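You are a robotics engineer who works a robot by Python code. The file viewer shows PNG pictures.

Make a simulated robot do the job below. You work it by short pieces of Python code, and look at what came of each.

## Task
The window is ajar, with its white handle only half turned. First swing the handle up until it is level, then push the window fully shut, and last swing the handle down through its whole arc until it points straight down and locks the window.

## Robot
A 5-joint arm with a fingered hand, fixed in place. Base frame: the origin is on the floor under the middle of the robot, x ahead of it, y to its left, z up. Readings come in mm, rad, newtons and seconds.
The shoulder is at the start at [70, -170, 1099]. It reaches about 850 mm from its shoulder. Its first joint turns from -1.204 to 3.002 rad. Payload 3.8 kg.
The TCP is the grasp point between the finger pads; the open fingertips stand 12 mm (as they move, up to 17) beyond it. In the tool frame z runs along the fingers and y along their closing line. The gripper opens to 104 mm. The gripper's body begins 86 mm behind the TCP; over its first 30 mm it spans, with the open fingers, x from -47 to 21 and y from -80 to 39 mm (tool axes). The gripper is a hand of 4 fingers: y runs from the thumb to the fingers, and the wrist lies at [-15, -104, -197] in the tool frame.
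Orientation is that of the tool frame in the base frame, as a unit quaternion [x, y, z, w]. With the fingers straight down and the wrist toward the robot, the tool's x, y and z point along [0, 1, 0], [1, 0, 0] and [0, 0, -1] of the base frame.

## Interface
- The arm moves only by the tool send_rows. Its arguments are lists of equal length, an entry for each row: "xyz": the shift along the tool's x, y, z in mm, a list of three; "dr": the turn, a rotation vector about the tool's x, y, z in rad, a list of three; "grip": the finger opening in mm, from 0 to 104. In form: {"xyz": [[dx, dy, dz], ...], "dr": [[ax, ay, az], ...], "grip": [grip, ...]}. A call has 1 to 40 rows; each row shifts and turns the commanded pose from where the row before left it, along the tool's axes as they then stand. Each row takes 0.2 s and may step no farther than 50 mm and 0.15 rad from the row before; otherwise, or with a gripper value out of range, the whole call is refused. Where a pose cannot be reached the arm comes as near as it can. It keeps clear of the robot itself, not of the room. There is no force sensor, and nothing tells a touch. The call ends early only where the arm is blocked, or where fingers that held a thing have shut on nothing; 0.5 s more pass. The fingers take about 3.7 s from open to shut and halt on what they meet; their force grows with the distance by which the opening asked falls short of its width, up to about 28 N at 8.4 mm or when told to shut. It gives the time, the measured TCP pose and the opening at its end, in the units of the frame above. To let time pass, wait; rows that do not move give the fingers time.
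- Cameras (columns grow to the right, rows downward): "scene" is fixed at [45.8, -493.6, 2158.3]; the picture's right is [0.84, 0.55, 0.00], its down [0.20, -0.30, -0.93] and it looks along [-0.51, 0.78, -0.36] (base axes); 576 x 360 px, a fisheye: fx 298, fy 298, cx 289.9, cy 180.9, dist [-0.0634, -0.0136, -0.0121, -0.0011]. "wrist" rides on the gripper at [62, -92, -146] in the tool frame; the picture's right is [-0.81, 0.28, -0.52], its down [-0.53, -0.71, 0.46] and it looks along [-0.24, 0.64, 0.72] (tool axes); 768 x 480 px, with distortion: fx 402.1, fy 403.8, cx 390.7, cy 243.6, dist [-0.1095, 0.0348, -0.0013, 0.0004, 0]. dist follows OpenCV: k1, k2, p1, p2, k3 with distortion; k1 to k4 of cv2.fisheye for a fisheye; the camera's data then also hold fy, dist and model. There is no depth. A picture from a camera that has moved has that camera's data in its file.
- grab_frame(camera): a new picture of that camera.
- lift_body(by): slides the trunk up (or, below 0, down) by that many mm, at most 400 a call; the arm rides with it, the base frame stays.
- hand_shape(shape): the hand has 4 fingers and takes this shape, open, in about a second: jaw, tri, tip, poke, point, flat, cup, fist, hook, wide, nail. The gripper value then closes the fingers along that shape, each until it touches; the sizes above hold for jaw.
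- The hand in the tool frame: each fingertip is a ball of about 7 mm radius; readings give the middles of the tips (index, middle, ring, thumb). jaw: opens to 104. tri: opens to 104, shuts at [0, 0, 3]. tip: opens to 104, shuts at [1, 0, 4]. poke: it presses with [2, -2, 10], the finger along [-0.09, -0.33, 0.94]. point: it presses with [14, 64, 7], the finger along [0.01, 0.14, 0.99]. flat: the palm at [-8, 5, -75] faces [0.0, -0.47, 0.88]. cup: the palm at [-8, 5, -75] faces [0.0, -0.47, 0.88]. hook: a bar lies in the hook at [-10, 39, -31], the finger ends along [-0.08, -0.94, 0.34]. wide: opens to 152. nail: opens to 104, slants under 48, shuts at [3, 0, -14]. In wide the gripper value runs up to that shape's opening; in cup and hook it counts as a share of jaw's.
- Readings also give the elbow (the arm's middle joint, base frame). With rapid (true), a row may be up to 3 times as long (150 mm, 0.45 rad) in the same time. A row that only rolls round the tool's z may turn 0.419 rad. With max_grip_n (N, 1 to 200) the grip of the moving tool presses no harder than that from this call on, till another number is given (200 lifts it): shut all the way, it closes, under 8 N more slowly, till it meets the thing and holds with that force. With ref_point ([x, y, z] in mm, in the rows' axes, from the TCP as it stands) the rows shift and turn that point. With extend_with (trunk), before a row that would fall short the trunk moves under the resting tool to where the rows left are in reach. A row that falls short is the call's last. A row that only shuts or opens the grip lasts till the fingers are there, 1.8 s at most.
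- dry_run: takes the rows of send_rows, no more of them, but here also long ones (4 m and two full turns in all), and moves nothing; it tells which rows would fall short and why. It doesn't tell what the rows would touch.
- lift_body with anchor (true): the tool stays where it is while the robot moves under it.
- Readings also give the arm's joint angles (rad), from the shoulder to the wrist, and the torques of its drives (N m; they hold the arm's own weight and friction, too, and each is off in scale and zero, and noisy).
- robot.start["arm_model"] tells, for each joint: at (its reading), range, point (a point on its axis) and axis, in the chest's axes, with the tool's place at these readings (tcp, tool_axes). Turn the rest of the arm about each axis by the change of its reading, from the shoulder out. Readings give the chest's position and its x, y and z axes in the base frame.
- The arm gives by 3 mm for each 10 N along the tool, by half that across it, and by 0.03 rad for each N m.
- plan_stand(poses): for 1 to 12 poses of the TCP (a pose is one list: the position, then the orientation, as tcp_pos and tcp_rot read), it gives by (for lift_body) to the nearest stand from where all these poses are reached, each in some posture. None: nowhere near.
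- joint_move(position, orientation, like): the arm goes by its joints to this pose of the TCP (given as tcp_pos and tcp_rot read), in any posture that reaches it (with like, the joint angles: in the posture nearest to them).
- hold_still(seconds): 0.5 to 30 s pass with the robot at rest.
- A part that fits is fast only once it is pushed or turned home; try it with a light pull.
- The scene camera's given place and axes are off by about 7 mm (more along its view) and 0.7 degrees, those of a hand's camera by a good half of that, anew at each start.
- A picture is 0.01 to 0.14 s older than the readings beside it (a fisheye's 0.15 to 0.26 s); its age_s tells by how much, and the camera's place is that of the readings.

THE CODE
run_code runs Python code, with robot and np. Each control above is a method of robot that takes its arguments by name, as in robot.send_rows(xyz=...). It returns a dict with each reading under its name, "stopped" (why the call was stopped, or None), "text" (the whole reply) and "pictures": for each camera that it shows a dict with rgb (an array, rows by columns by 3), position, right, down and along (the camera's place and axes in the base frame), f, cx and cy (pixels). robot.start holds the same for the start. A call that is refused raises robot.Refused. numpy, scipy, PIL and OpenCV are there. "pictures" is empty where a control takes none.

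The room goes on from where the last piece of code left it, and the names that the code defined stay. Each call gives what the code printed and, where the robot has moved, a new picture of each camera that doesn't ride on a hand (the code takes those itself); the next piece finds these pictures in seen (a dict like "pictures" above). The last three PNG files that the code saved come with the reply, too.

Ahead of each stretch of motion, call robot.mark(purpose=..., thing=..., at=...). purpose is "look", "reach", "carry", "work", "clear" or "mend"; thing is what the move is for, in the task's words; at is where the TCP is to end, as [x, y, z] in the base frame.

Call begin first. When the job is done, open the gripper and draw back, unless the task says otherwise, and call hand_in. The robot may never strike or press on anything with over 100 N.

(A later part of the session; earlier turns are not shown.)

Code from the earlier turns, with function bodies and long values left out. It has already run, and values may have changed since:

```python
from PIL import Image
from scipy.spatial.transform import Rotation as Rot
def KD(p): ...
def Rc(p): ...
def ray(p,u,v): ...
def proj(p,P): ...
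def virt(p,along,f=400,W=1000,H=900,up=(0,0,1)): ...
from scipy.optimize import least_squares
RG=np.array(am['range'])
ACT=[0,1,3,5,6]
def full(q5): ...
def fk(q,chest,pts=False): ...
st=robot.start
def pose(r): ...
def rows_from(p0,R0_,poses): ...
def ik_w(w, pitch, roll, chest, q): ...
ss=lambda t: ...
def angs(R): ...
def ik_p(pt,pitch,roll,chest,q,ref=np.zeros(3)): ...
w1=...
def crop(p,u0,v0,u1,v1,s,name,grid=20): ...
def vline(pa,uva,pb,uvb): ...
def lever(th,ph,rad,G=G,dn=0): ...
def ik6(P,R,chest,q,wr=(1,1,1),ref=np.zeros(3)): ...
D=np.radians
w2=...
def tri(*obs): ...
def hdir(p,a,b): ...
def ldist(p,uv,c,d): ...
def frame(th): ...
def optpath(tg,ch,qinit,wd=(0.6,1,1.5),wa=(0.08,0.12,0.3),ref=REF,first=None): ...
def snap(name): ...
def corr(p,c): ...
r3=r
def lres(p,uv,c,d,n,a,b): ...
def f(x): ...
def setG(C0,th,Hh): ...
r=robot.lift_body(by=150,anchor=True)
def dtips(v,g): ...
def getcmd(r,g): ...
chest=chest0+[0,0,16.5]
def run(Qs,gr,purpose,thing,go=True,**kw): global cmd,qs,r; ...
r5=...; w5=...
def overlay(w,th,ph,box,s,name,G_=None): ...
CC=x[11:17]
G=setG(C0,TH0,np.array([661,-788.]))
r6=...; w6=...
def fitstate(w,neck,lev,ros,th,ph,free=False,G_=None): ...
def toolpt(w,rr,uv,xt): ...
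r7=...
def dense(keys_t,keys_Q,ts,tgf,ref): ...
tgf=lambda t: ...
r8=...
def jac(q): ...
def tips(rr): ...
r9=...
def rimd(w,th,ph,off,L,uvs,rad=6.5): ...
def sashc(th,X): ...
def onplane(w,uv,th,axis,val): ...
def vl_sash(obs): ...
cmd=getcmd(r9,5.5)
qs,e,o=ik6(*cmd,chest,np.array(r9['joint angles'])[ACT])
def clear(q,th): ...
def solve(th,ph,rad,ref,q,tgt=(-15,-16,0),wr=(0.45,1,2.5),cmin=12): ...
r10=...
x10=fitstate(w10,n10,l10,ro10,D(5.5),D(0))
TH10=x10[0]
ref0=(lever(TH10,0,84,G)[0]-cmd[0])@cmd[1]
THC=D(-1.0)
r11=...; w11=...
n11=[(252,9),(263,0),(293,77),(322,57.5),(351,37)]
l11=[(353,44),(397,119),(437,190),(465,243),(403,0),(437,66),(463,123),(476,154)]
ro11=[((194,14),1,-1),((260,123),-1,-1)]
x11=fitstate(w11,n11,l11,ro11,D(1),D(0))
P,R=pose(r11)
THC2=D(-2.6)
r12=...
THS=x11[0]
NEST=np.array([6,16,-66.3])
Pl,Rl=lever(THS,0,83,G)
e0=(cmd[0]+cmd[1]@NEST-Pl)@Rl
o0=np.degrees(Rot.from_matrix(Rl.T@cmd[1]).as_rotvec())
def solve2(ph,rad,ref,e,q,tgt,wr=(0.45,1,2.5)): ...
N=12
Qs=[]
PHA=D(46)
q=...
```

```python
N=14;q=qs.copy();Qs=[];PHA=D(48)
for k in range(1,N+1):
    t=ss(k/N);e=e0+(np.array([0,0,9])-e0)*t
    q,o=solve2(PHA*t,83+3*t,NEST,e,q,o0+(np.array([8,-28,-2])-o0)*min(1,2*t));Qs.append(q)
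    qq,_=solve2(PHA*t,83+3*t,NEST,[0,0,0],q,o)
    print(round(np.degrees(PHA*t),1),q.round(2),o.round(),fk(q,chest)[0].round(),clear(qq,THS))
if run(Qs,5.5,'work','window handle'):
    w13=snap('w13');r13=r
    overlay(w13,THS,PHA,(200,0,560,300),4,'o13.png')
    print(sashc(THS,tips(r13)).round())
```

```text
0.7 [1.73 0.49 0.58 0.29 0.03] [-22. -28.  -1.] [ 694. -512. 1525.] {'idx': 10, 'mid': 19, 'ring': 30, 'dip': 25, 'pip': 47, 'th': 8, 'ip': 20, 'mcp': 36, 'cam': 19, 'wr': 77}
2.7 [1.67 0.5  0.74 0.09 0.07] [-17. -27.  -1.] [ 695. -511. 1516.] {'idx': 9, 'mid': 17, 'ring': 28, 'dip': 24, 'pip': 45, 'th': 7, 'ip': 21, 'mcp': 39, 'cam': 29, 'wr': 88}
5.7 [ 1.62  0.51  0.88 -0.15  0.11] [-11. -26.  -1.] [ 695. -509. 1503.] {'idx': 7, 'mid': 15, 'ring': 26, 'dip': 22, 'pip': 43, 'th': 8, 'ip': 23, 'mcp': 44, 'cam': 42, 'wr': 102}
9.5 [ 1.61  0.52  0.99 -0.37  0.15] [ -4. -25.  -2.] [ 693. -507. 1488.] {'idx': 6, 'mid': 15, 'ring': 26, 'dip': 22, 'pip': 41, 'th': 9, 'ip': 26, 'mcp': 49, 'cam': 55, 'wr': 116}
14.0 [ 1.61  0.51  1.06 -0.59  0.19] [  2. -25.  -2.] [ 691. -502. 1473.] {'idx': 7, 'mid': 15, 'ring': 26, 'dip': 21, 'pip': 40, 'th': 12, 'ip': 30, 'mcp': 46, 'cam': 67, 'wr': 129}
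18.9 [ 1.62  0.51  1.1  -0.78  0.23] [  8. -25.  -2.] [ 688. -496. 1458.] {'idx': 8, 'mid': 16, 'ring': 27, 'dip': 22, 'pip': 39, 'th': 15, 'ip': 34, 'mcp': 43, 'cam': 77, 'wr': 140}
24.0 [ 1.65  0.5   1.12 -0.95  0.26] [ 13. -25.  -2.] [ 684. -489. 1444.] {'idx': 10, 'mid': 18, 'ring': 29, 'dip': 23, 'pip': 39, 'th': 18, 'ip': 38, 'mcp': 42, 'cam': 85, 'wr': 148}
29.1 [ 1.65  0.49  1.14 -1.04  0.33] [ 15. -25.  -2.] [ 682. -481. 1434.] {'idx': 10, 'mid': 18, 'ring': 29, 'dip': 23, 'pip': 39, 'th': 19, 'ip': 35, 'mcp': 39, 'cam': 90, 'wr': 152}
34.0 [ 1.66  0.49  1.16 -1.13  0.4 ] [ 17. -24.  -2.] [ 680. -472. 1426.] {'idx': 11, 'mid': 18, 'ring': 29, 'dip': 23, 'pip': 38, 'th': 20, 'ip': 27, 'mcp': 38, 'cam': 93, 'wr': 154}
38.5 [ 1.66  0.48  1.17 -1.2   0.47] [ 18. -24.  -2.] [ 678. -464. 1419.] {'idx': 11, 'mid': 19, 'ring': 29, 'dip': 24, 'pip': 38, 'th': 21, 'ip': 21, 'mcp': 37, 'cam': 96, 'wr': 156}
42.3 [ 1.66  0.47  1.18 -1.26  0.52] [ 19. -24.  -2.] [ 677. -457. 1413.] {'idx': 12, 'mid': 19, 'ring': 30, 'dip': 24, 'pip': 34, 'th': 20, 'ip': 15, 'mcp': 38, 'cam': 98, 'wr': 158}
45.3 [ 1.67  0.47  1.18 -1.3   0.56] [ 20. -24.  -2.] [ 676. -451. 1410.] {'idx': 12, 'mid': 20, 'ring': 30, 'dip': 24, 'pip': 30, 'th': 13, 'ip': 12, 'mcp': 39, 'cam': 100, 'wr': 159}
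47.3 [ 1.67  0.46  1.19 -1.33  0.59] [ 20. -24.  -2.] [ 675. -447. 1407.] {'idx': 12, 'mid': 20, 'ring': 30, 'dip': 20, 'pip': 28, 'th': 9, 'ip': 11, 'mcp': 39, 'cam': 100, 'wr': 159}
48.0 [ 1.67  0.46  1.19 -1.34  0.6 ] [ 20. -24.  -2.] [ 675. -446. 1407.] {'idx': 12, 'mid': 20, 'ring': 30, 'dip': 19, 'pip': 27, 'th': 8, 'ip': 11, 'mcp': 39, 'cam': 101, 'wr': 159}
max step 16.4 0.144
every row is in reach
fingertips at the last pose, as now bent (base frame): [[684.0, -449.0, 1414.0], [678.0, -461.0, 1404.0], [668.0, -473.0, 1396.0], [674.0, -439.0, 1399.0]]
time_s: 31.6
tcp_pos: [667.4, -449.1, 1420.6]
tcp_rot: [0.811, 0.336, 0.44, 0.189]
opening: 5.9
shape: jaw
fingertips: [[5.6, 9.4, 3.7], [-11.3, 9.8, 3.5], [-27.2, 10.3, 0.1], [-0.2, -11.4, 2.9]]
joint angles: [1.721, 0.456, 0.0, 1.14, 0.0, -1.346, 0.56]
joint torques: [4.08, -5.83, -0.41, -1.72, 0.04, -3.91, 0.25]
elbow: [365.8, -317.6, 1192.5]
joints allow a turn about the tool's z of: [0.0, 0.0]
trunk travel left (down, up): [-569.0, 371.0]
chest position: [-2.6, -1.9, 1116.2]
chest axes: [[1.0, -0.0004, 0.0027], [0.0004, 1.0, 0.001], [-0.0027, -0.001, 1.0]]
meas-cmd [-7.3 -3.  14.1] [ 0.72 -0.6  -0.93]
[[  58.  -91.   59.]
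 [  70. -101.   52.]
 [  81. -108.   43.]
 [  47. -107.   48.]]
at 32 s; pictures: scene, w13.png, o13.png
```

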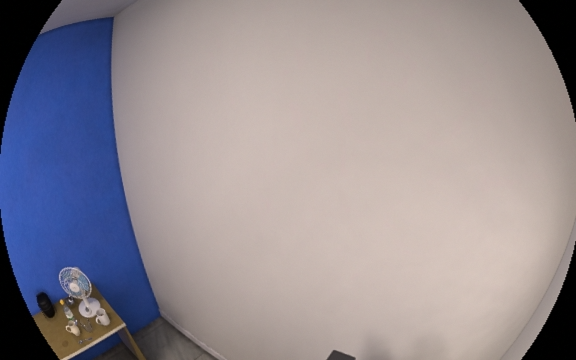

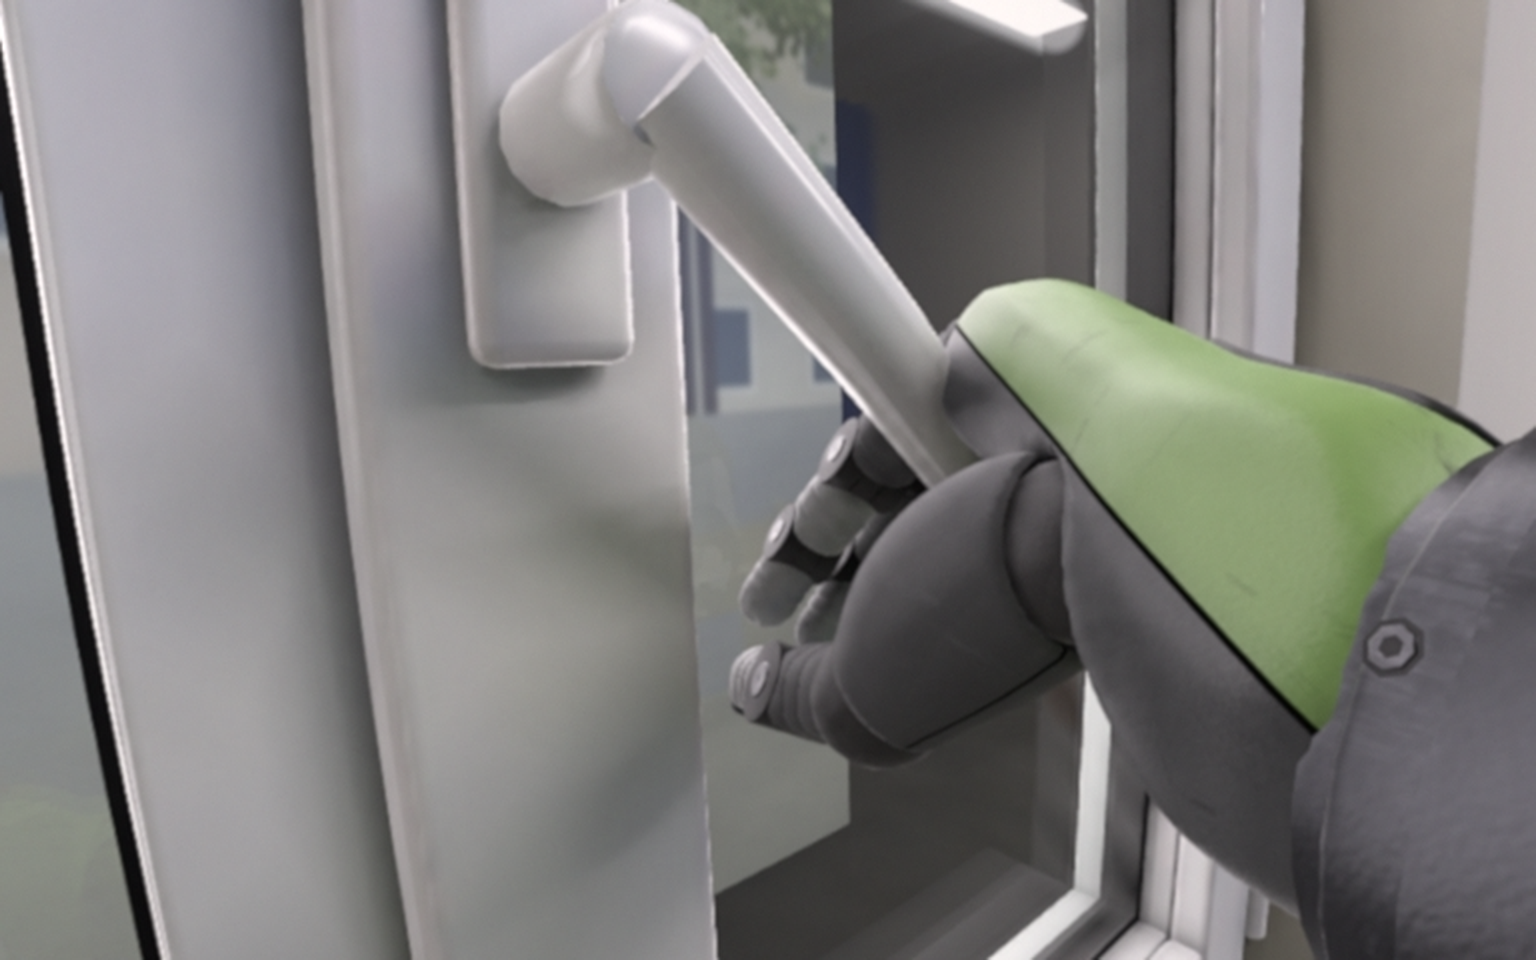

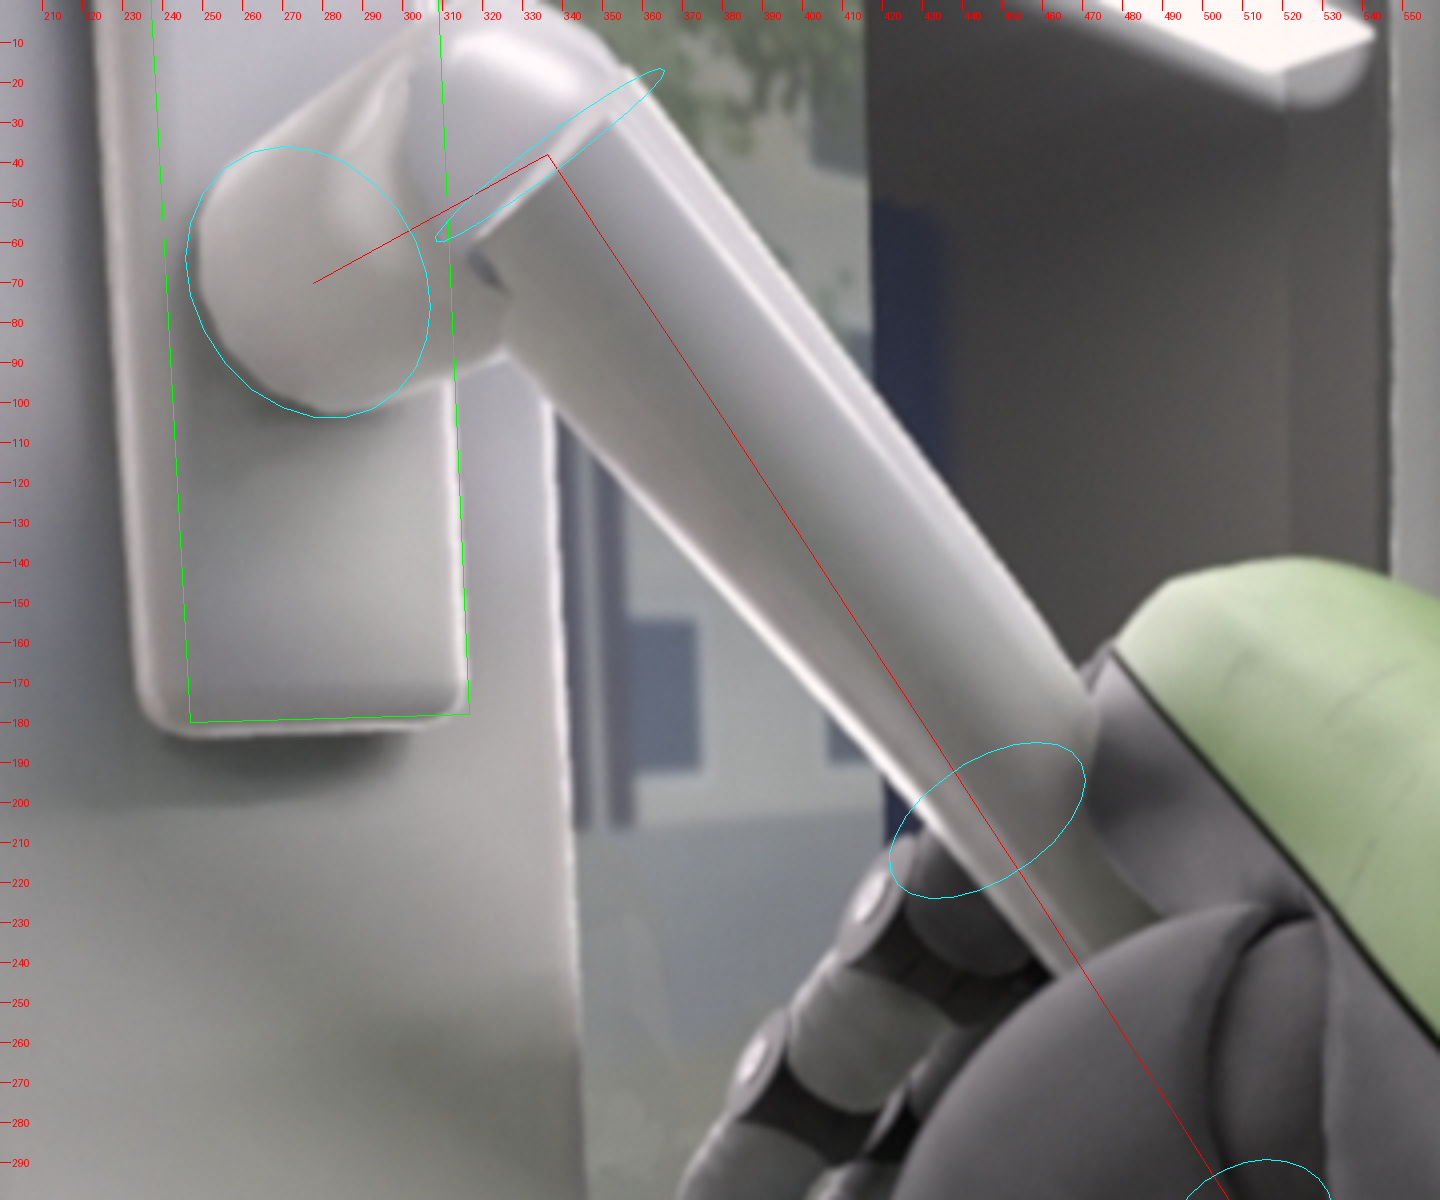

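```python
n13=[(261,37),(300,8.5),(296,100),(325,89.5)]
l13=[(339,103),(380,149),(420,193),(463,243),(358,18),(418,95),(450,139),(468,166)]
ro13=[((243,181),1,-1),((316,179),-1,-1)]
x13=fitstate(w13,n13,l13,ro13,THS,D(42))
P,R=pose(r13)
for L in (0,70,80,100,121):print(L,((lever(x13[0],x13[1],L,G)[0]+x13[2:]-P)@R).round(1))
Pl,Rl=lever(THS,x13[1],0,G)
print('deflection in lever frame',((cmd[0]+cmd[1]@NEST-P-R@NEST)@Rl).round(1),np.degrees(Rot.from_matrix(Rl.T@R).as_rotvec()))
# rough gravity model from unloaded readings
def gcols(rr):
    q=np.array(rr['joint angles'])[ACT];P,R,J=fk(q,chest,True)
    pts=[(J[2][0],2),(J[3][0],3),(P+R@np.array([0,-40,-110]),5)]
    return np.array([[ (np.cross(a,X-p)[2]/1000 if i<n else 0) for X,n in pts] for i,(p,a) in enumerate(J)])
un=[st,r3,r5,r6,r7,r9,r10]
A_=np.vstack([gcols(a) for a in un]);b_=np.concatenate([np.array(a['joint torques'])[ACT] for a in un])
gm=np.linalg.lstsq(A_,b_,rcond=None)[0];print(gm,np.std(A_@gm-b_))
def force(rr,ref):
    q=np.array(rr['joint angles'])[ACT];P,R,J=fk(q,chest,True);X=P+R@ref
    Jm=np.array([np.cross(a,X-p)/1000 for p,a in J]);w=np.array([1/1.5,1/1.5,1,2,3])
    return np.linalg.lstsq(Jm*w[:,None],(np.array(rr['joint torques'])[ACT]-gcols(rr)@gm)*w,rcond=None)[0].round(1)
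print(force(r8,np.zeros(3)),force(r11,NEST),force(r12,NEST),force(r13,NEST),force(r13,NEST)@Rl)
print('sash edge/mullion',onplane(w13,(175,270),THS,0,-31),onplane(w13,(187,270),THS,2,45))
print('mullion left gasket',vline(corr(w1,CC),(590,45),corr(w13,CC),(38,300)),vline(corr(w2,CC),(197,320),corr(w13,CC),(38,300)))
```

```text
th,ph [ 0.96 41.38] off [-0.1  0.5 -0.3] res [ 0.1 -0.5 -0.5 -0.   1.   0.9  0.1  0.2 -0.4  0.8  0.9  0.2  0.7  0.2
 -1.   0.1 -0.1  0.5 -0.3]
0 [ 76.8   1.6 -95.4]
70 [ 12.7  10.9 -69. ]
80 [  3.5  12.3 -65.3]
100 [-14.8  15.  -57.7]
121 [-34.1  17.8 -49.8]
deflection in lever frame [ -7.8 -13.    6.5] [ 22.78503741 -23.63302839   3.33485609]
[28.85337514  2.12848072 16.66706176] 0.6303242936944476
[ 7.8 -9.9 40.2] [10.5  1.3  0.3] [19.3  3.8  1. ] [ -9.7  13.5 -31.8] [-10.74649566 -32.91310776  -9.42444526]
sash edge/mullion [-31.  -64.5  62.6] [-30.7 -61.9  45. ]
mullion left gasket [ 714.73627002 -319.44106024] [ 716.17481197 -319.3017597 ]
at 32 s; pictures: none, as the robot has not moved
```

```python
def tp(uv,xt):return toolpt(w6,r6,uv,xt)
for nm,pip,dip,tip in [(6,(417,225),(388,266),(10,4)),(14,(421,217),(391,260),(13.2,2.5)),(43,(427,202),(399,236),(28.7,4.4)),(52,(428,199),(402,232),(32.8,4.4)),(72,(432,194),(406,221),(42.6,4.5))]:
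    print(nm,tp(pip,15),tp(dip,13.5),tip)
    # fit by link lengths
    P,R=pose(r6);p=corr(w6,CC);o=(p['position']-P)@R;d1=ray(p,*pip)@R;d2=ray(p,*dip)@R
    def f(t):
        a=(o+d1*t[0])[1:];b=(o+d2*t[1])[1:]
        return [np.linalg.norm(a-[31,-70])-35.5,np.linalg.norm(a-b)-25,np.linalg.norm(b-tip)-17.5,((o+d1*t[0])[0]-15)*.3,((o+d2*t[1])[0]-13.5)*.3]
    s=least_squares(f,[175,190]);print('   ',(o+d1*s.x[0]).round(),(o+d2*s.x[1]).round(),np.round(s.fun,1))
ims=[crop(w,360,160,500,320,4,'t.png',10) for w in (w13,w5,w2)]
im=Image.new('RGB',(560*3,640));[im.paste(a,(560*i,0)) for i,a in enumerate(ims)];im.save('t.png')
```

```text
6 [ 15.  26. -35.] [ 14.  15. -14.] (10, 4)
    [ 15.  25. -35.] [ 13.  16. -12.] [-0.2 -0.3 -0.2  0.  -0.2]
14 [ 15.  30. -36.] [ 14.  18. -15.] (13.2, 2.5)
    [ 14.  31. -35.] [ 13.  19. -14.] [-0.2 -0.6 -0.4 -0.2 -0.1]
43 [ 15.  39. -37.] [ 14.  34. -13.] (28.7, 4.4)
    [ 14.  40. -36.] [ 13.  36. -11.] [-0.1 -0.1 -0.1 -0.2 -0.2]
52 [ 15.  41. -37.] [ 14.  36. -15.] (32.8, 4.4)
    [ 15.  42. -36.] [ 12.  39. -12.] [-0.1 -0.2 -0.2 -0.1 -0.4]
72 [ 15.  42. -40.] [ 14.  44. -15.] (42.6, 4.5)
    [ 14.  45. -37.] [ 13.  46. -13.] [-0.1 -0.1 -0.1 -0.3 -0.2]
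at 32 s; pictures: t.png
```

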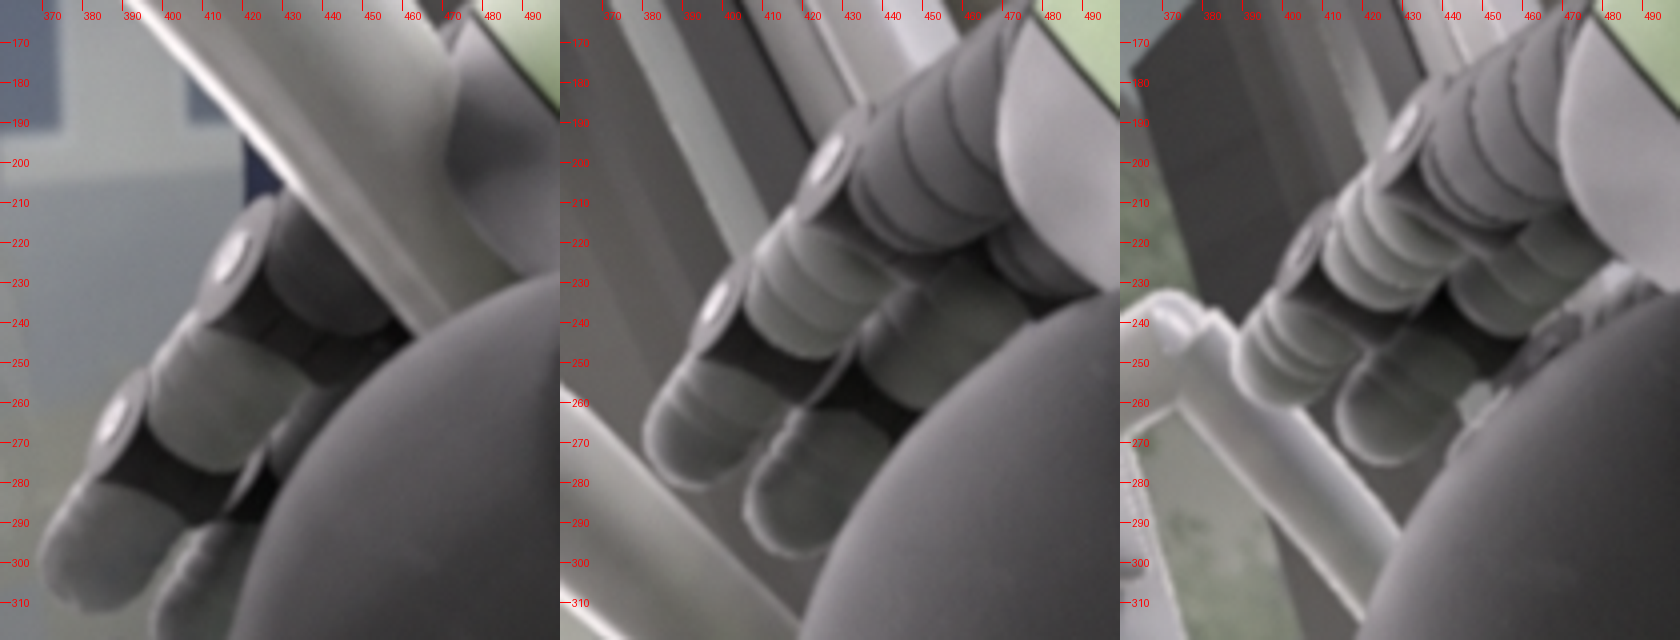

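```python
def handat(o):
    I=lambda a:np.interp(o,[6,14,43,52,72],a)
    ty=I([10,13.2,28.7,32.8,42.6])
    return dict(idx=((6,ty,4.4),7),mid=((-11,ty,4),7),ring=((-27,ty,0),7),dip=((7,I([15.5,18.5,35,38,45]),-13),8),pip=((8,I([26,30,39.5,41.5,45]),-36),9),th=((0,-ty,3),7),ip=((0,-ty-12,-19),9),cam=((62,-92,-146),28))
def levgap(q,ph,o):
    P,R=fk(q,chest);h=handat(o);Pl,Rl=lever(THS,ph,0,G);g=[]
    for dx in (0,-17,-33):
        ch=[np.array(a,float)+[dx,0,0] for a in ((9,31,-70),h['pip'][0],h['dip'][0],h['idx'][0])]
        X=np.vstack([np.linspace(a,b,12) for a,b in zip(ch,ch[1:])]);Y=(P+X@R.T-Pl)@Rl
        g.append(round(np.hypot(Y[:,1],Y[:,2]).min()-16,1))
    return g
PHB=x13[1]
Pl,Rl=lever(THS,PHB,77,G)
refA=(Pl-pose(r13)[0])@pose(r13)[1];print(refA)
oA=np.array([22,-24,2.])
qU,_=solve2(PHB,77,refA,[0,1.5,-1],qs,oA)
Qs=[qs+(qU-qs)*0.4,qU];gr=[5.5,9];phs=[PHB,PHB]
PAD=np.array([6,27,-23.]);refB=np.array([6,17,-21.]);oB=np.array([6,-12,0.])
q=qU;N=7
for k in range(1,N+1):
    t=ss(k/N);ref=refA+(refB-refA)*np.array([t,t**3,t])
    q,o=solve2(PHB,77+4*t,ref,[0,1.5,-1+t],q,oA+(oB-oA)*t**1.5);Qs.append(q);gr.append(9+5.6*k);phs.append(PHB)
N=7;PHC=D(62)
for k in range(1,N+1):
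    t=ss(k/N);u=min(1,k/3)
    ph=PHB+(PHC-PHB)*t
    q,o=solve2(ph,81,refB+(PAD-refB)*u,[0,1.5-11.5*t,0],q,oB+(np.array([5,-10,0])-oB)*t);Qs.append(q);gr.append(min(64,gr[-1]+5.6));phs.append(ph)
for q,g,ph in zip(Qs,gr,phs):
    hand=handat(g);Rl=lever(THS,ph,0,G)[1]
    print(round(np.degrees(ph)),round(g),q.round(2),np.degrees(Rot.from_matrix(Rl.T@fk(q,chest)[1]).as_rotvec()).round(),fk(q,chest)[0].round(),levgap(q,ph,g),clear(q,THS))
run(Qs,gr,'work','window handle',go=False)
```

```text
[  5.60466078  12.11015157 -67.44318834]
41 6 [ 1.69  0.46  1.17 -1.34  0.58] [ 22. -24.   3.] [ 672. -448. 1413.] [np.float64(-1.4), np.float64(-4.8), np.float64(-8.0)] {'idx': 7, 'mid': 14, 'ring': 24, 'dip': 19, 'pip': 27, 'th': 9, 'ip': 6, 'cam': 95}
41 9 [ 1.72  0.46  1.15 -1.34  0.54] [ 22. -24.   2.] [ 667. -452. 1422.] [np.float64(3.6), np.float64(0.8), np.float64(-1.8)] {'idx': 12, 'mid': 19, 'ring': 29, 'dip': 23, 'pip': 31, 'th': 12, 'ip': 12, 'cam': 100}
41 15 [ 1.72  0.46  1.16 -1.34  0.54] [ 22. -24.   2.] [ 665. -452. 1423.] [np.float64(4.0), np.float64(1.8), np.float64(-0.3)] {'idx': 13, 'mid': 20, 'ring': 30, 'dip': 24, 'pip': 33, 'th': 10, 'ip': 14, 'cam': 102}
41 20 [ 1.7   0.47  1.19 -1.33  0.56] [ 20. -23.   2.] [ 661. -453. 1428.] [np.float64(4.5), np.float64(2.9), np.float64(1.4)] {'idx': 16, 'mid': 23, 'ring': 33, 'dip': 28, 'pip': 37, 'th': 10, 'ip': 18, 'cam': 106}
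41 26 [ 1.67  0.48  1.26 -1.3   0.59] [ 17. -21.   2.] [ 655. -454. 1434.] [np.float64(5.7), np.float64(4.9), np.float64(2.4)] {'idx': 22, 'mid': 28, 'ring': 38, 'dip': 33, 'pip': 42, 'th': 11, 'ip': 23, 'cam': 113}
41 31 [ 1.61  0.5   1.33 -1.25  0.65] [ 12. -19.   1.] [ 649. -454. 1440.] [np.float64(7.3), np.float64(4.9), np.float64(2.4)] {'idx': 29, 'mid': 35, 'ring': 44, 'dip': 37, 'pip': 48, 'th': 13, 'ip': 28, 'cam': 121}
41 37 [ 1.55  0.52  1.41 -1.18  0.71] [  8. -16.   1.] [ 642. -454. 1444.] [np.float64(6.1), np.float64(4.4), np.float64(2.7)] {'idx': 36, 'mid': 42, 'ring': 50, 'dip': 42, 'pip': 54, 'th': 15, 'ip': 33, 'cam': 128}
41 43 [ 1.5   0.54  1.46 -1.13  0.76] [  5. -14.   0.] [ 638. -453. 1445.] [np.float64(5.7), np.float64(4.7), np.float64(3.3)] {'idx': 38, 'mid': 47, 'ring': 55, 'dip': 46, 'pip': 60, 'th': 18, 'ip': 36, 'cam': 133}
41 48 [ 1.48  0.55  1.48 -1.11  0.78] [  3. -12.   0.] [ 636. -452. 1446.] [np.float64(6.3), np.float64(5.4), np.float64(4.1)] {'idx': 40, 'mid': 49, 'ring': 57, 'dip': 48, 'pip': 62, 'th': 18, 'ip': 38, 'cam': 135}
43 54 [ 1.48  0.54  1.5  -1.13  0.8 ] [  4. -12.   0.] [ 636. -448. 1442.] [np.float64(4.2), np.float64(3.5), np.float64(2.6)] {'idx': 38, 'mid': 49, 'ring': 56, 'dip': 46, 'pip': 60, 'th': 18, 'ip': 38, 'cam': 137}
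45 59 [ 1.47  0.53  1.52 -1.18  0.85] [  5. -12.   0.] [ 636. -440. 1435.] [np.float64(1.0), np.float64(0.5), np.float64(0.0)] {'idx': 33, 'mid': 46, 'ring': 55, 'dip': 42, 'pip': 57, 'th': 19, 'ip': 39, 'cam': 140}
49 64 [ 1.47  0.52  1.55 -1.25  0.91] [  6. -11.  -0.] [ 635. -429. 1428.] [np.float64(-3.2), np.float64(-3.6), np.float64(-3.9)] {'idx': 26, 'mid': 38, 'ring': 50, 'dip': 37, 'pip': 53, 'th': 20, 'ip': 41, 'cam': 145}
54 64 [ 1.48  0.5   1.56 -1.31  0.97] [  8. -10.  -0.] [ 634. -420. 1425.] [np.float64(-5.6), np.float64(-5.9), np.float64(-6.3)] {'idx': 20, 'mid': 30, 'ring': 42, 'dip': 32, 'pip': 50, 'th': 22, 'ip': 43, 'cam': 149}
58 64 [ 1.48  0.49  1.57 -1.37  1.03] [  9. -10.  -0.] [ 634. -411. 1422.] [np.float64(-7.7), np.float64(-8.1), np.float64(-8.4)] {'idx': 14, 'mid': 23, 'ring': 34, 'dip': 28, 'pip': 48, 'th': 23, 'ip': 44, 'cam': 153}
61 64 [ 1.49  0.48  1.58 -1.4   1.07] [ 10. -10.  -0.] [ 633. -404. 1420.] [np.float64(-9.2), np.float64(-9.7), np.float64(-10.1)] {'idx': 11, 'mid': 18, 'ring': 29, 'dip': 26, 'pip': 46, 'th': 24, 'ip': 45, 'cam': 155}
62 64 [ 1.49  0.47  1.58 -1.42  1.09] [10. -9. -0.] [ 633. -401. 1420.] [np.float64(-9.8), np.float64(-10.3), np.float64(-10.7)] {'idx': 10, 'mid': 17, 'ring': 27, 'dip': 25, 'pip': 46, 'th': 24, 'ip': 45, 'cam': 156}
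max step 12.7 0.093
every row is in reach
fingertips at the last pose, as now bent (base frame): [[640.0, -407.0, 1428.0], [638.0, -415.0, 1414.0], [631.0, -423.0, 1401.0], [634.0, -392.0, 1414.0]]
at 32 s; pictures: scene
```

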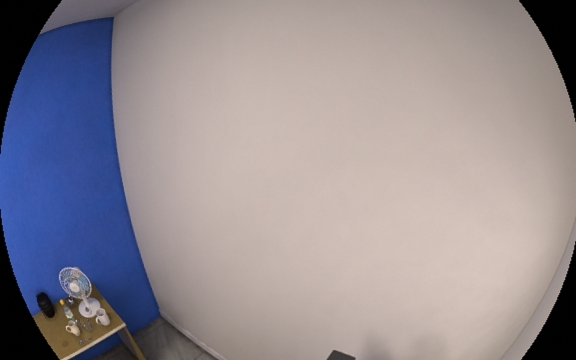

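```python
Qs=[qs+(qU-qs)*0.4,qU];gr=[5.5,9];phs=[PHB,PHB]
refB=np.array([6,17,-17.])
q=qU;N=7
for k in range(1,N+1):
    t=ss(k/N);ref=refA+(refB-refA)*np.array([t,t**3,t])
    q,o=solve2(PHB,77+4*t,ref,[0,1.5,-1+t],q,oA+(oB-oA)*t**1.5);Qs.append(q);gr.append(9+5.6*k);phs.append(PHB)
N=7
for k in range(1,N+1):
    t=ss(k/N);u=min(1,k/3)
    ph=PHB+(PHC-PHB)*t
    q,o=solve2(ph,81,refB+(PAD-refB)*np.array([u,u,t]),[0,1.5-11.5*t,0],q,oB+(np.array([5,-10,0])-oB)*t);Qs.append(q);gr.append(min(64,gr[-1]+5.6));phs.append(ph)
print([levgap(q,ph,g)[2] for q,g,ph in zip(Qs,gr,phs)])
if run(Qs,gr,'work','window handle'):
    w14=snap('w14');r14=r
    overlay(w14,THS,PHC,(170,40,530,340),4,'o14.png')
    print(sashc(THS,tips(r14)).round(),force(r14,PAD)@lever(THS,PHC,0,G)[1])
```

```text
[np.float64(-8.0), np.float64(-1.8), np.float64(-0.3), np.float64(1.4), np.float64(1.9), np.float64(1.7), np.float64(1.8), np.float64(2.0), np.float64(2.9), np.float64(1.4), np.float64(-0.9), np.float64(-4.3), np.float64(-6.5), np.float64(-8.6), np.float64(-10.1), np.float64(-10.7)]
max step 12.6 0.093
every row is in reach
fingertips at the last pose, as now bent (base frame): [[640.0, -407.0, 1428.0], [638.0, -415.0, 1414.0], [631.0, -423.0, 1401.0], [634.0, -391.0, 1414.0]]
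time_s: 35.3
tcp_pos: [630.7, -414.0, 1425.0]
tcp_rot: [0.746, 0.227, 0.614, 0.124]
opening: 62.0
shape: jaw
fingertips: [[6.8, 40.7, 3.3], [-11.7, 35.3, 3.6], [-27.9, 43.1, -1.0], [0.5, -39.6, 2.6]]
joint angles: [1.511, 0.468, 0.0, 1.566, 0.0, -1.4, 1.065]
joint torques: [9.26, -9.41, -0.49, 3.09, -0.07, -2.45, -0.11]
elbow: [373.7, -320.8, 1128.7]
joints allow a turn about the tool's z of: [0.0, 0.0]
trunk travel left (down, up): [-569.0, 371.0]
chest position: [-0.1, -9.1, 1117.5]
chest axes: [[1.0, -0.0002, 0.0011], [0.0002, 1.0, 0.0089], [-0.0011, -0.0089, 1.0]]
meas-cmd [ -2.4 -12.5   5.1] [-0.31  0.44 -0.78]
[[  51.  -70.   25.]
 [  55.  -88.   22.]
 [  70.  -97.   16.]
 [ -16. -112.   10.]] [ -9.57840067 -31.40291202 -11.13154782]
at 35 s; pictures: scene, w14.png, o14.png
```

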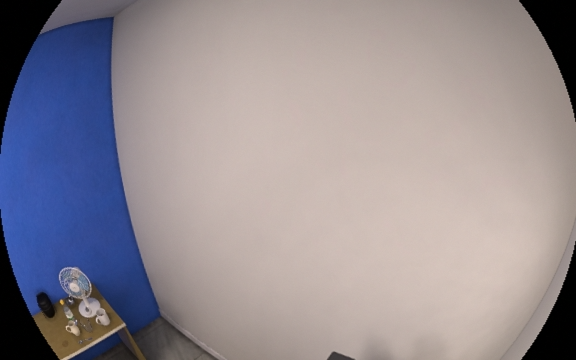

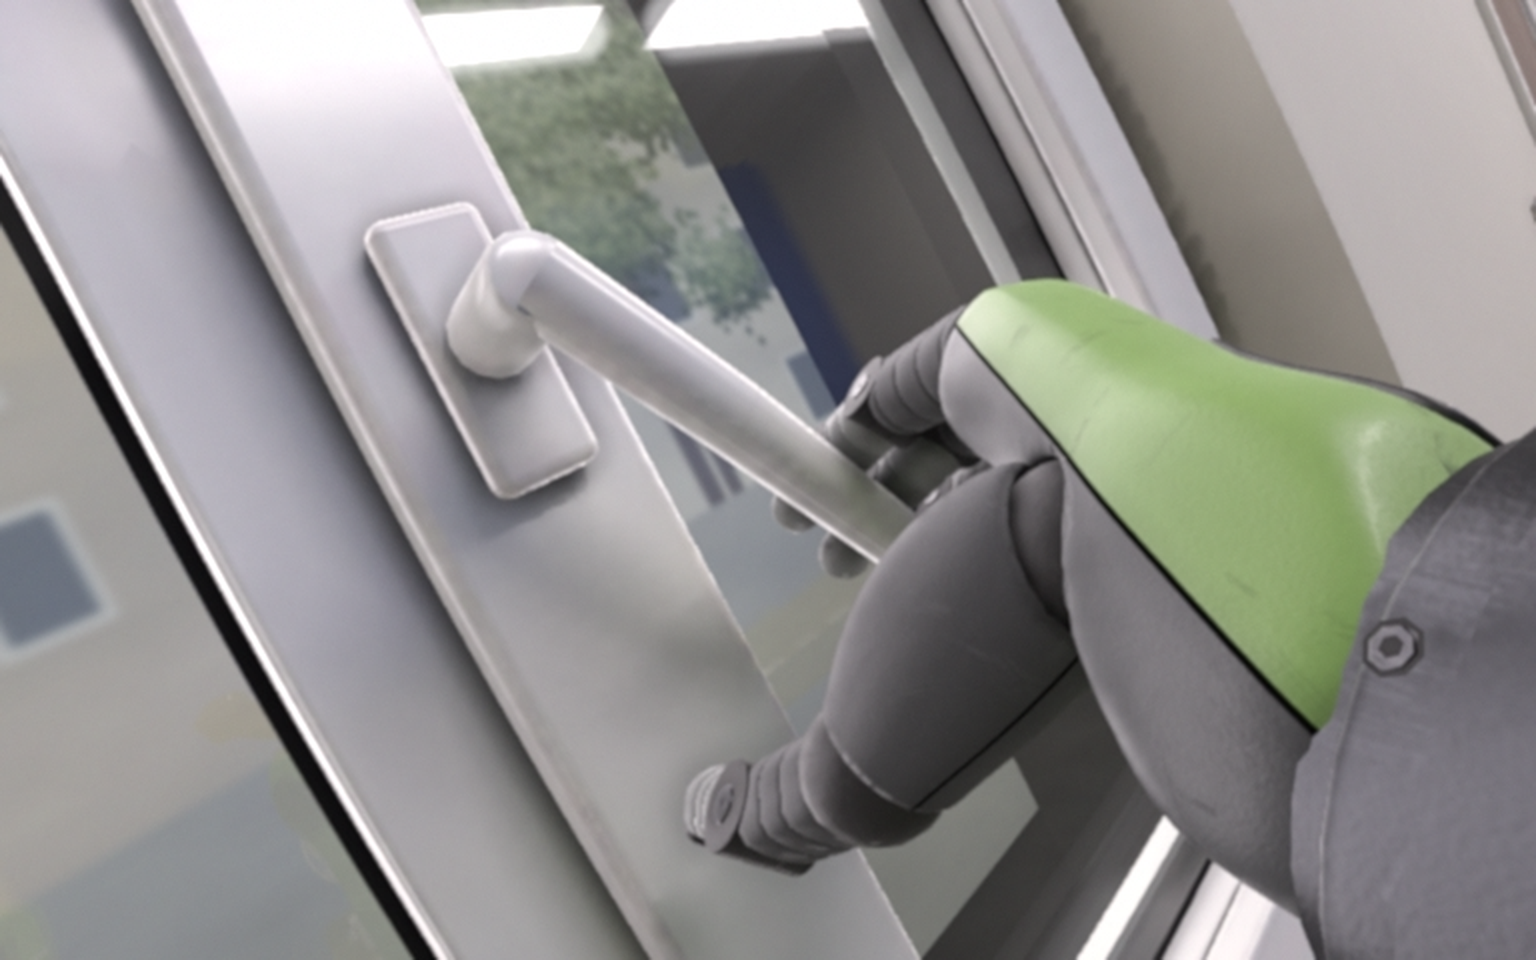

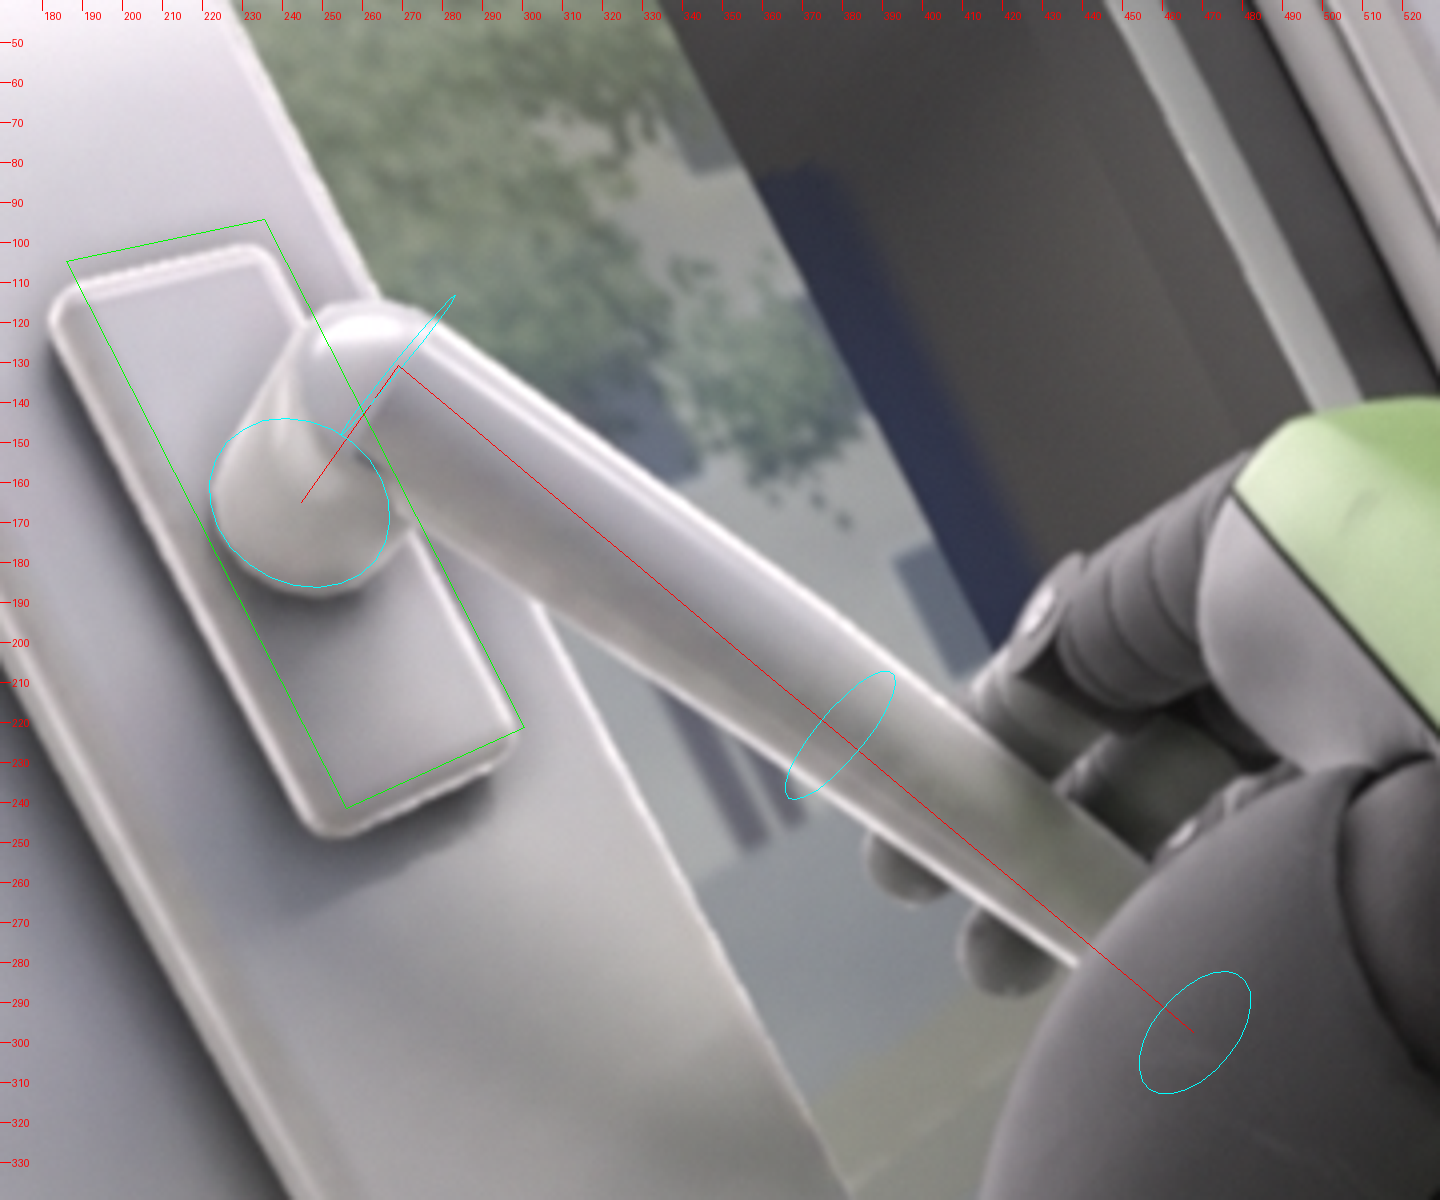

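```python
n14=[(226,152),(244,122),(263,182),(271,173)]
l14=[(277,176),(340,214),(390,247),(438,282),(280,119),(340,164),(411,216),(456,254)]
ro14=[((187,111),1,1),((235,101),-1,1),((299,227),-1,-1),((254,247),1,-1)]
x14=fitstate(w14,n14,l14,ro14,THS,D(58))
P,R=pose(r14)
for L in (0,80,100,121):print(L,((lever(x14[0],x14[1],L,G)[0]+x14[2:]-P)@R).round(1))
print('cmd-lever',((cmd[0]+cmd[1]@PAD-lever(THS,x14[1],81,G)[0])@lever(THS,x14[1],81,G)[1]).round(1))
N=9;q=qs.copy();Qs=[]
for k in range(1,N+1):
    t=ss(k/N);ph=PHC+(D(90)-PHC)*t
    q,o=solve2(ph,81,PAD,[0,-10-6*t,0],q,np.array([5,-10,0]));Qs.append(q)
    print(round(np.degrees(ph)),q.round(2),o.round(),fk(q,chest)[0].round(),clear(q,THS))
if abs(np.degrees(x14[0]-THS))<0.6 and run(Qs,64,'work','window handle'):
    w15=snap('w15');r15=r
    overlay(w15,THS,D(90),(170,40,530,340),4,'o15.png')
    print(sashc(THS,tips(r15)).round(),force(r15,PAD)@lever(THS,D(90),0,G)[1])
```

```text
th,ph [ 0.64 56.93] off [ 0.   0.3 -1.1] res [ 0.3 -0.6 -0.5 -0.3  3.3 -0.4 -1.5  0.1  1.2  0.8  1.4 -1.9 -0.8  0.2
 -0.3 -0.4 -0.2 -0.7  0.2 -0.5  0.   0.3 -1.1]
0 [ 87.5  23.9 -28.6]
80 [  8.5  30.8 -17.8]
100 [-11.2  32.5 -15.1]
121 [-31.9  34.3 -12.2]
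cmd-lever [  1.2 -17.1  -0. ]
63 [ 1.5   0.47  1.58 -1.43  1.1 ] [10. -9. -0.] [ 633. -400. 1420.] {'idx': 9, 'mid': 15, 'ring': 25, 'dip': 25, 'pip': 46, 'th': 24, 'ip': 46, 'cam': 157}
66 [ 1.51  0.46  1.58 -1.47  1.13] [11. -9. -0.] [ 632. -394. 1419.] {'idx': 8, 'mid': 13, 'ring': 22, 'dip': 24, 'pip': 45, 'th': 25, 'ip': 47, 'cam': 158}
69 [ 1.53  0.44  1.57 -1.51  1.18] [12. -9. -0.] [ 632. -387. 1419.] {'idx': 8, 'mid': 11, 'ring': 19, 'dip': 23, 'pip': 44, 'th': 28, 'ip': 51, 'cam': 160}
74 [ 1.55  0.43  1.57 -1.56  1.24] [13. -9. -0.] [ 631. -378. 1420.] {'idx': 8, 'mid': 11, 'ring': 18, 'dip': 23, 'pip': 43, 'th': 32, 'ip': 55, 'cam': 162}
78 [ 1.57  0.41  1.56 -1.61  1.3 ] [14. -9. -0.] [ 630. -369. 1421.] {'idx': 8, 'mid': 11, 'ring': 17, 'dip': 23, 'pip': 43, 'th': 39, 'ip': 60, 'cam': 164}
83 [ 1.59  0.39  1.55 -1.66  1.36] [15. -9. -0.] [ 630. -360. 1423.] {'idx': 8, 'mid': 11, 'ring': 17, 'dip': 22, 'pip': 43, 'th': 45, 'ip': 66, 'cam': 165}
86 [ 1.61  0.37  1.53 -1.69  1.42] [15. -9. -0.] [ 629. -353. 1426.] {'idx': 8, 'mid': 11, 'ring': 17, 'dip': 22, 'pip': 43, 'th': 49, 'ip': 71, 'cam': 166}
89 [ 1.62  0.36  1.52 -1.71  1.45] [ 16. -10.  -0.] [ 629. -349. 1428.] {'idx': 8, 'mid': 11, 'ring': 17, 'dip': 22, 'pip': 43, 'th': 50, 'ip': 72, 'cam': 166}
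90 [ 1.63  0.36  1.52 -1.72  1.47] [ 16. -10.  -0.] [ 629. -347. 1429.] {'idx': 8, 'mid': 11, 'ring': 17, 'dip': 22, 'pip': 43, 'th': 50, 'ip': 72, 'cam': 166}
max step 9.3 0.084
every row is in reach
fingertips at the last pose, as now bent (base frame): [[645.0, -383.0, 1433.0], [641.0, -378.0, 1416.0], [637.0, -387.0, 1400.0], [621.0, -307.0, 1429.0]]
time_s: 37.7
tcp_pos: [630.0, -371.5, 1426.0]
tcp_rot: [0.752, 0.117, 0.642, -0.099]
opening: 63.8
shape: jaw
fingertips: [[6.6, 38.5, 3.4], [-11.0, 39.4, 3.8], [-27.2, 38.8, 0.0], [0.5, -39.6, 2.6]]
joint angles: [1.625, 0.351, 0.0, 1.538, 0.0, -1.705, 1.438]
joint torques: [14.37, -11.23, -0.72, 4.87, 0.01, -2.08, -0.01]
elbow: [387.2, -288.1, 1163.5]
joints allow a turn about the tool's z of: [0.0, 0.0]
trunk travel left (down, up): [-569.0, 371.0]
chest position: [2.4, -24.1, 1118.1]
chest axes: [[1.0, -0.0001, -0.002], [0.0001, 0.9998, 0.0218], [0.002, -0.0218, 0.9998]]
meas-cmd [  1.1 -24.7  -2.5] [ 0.57  0.39 -1.46]
[[  12.  -87.   29.]
 [  14. -104.   27.]
 [  15. -119.   21.]
 [ -62.  -93.    5.]] [-16.6        -25.64537096 -16.78377039]
at 38 s; pictures: scene, w15.png, o15.png
```

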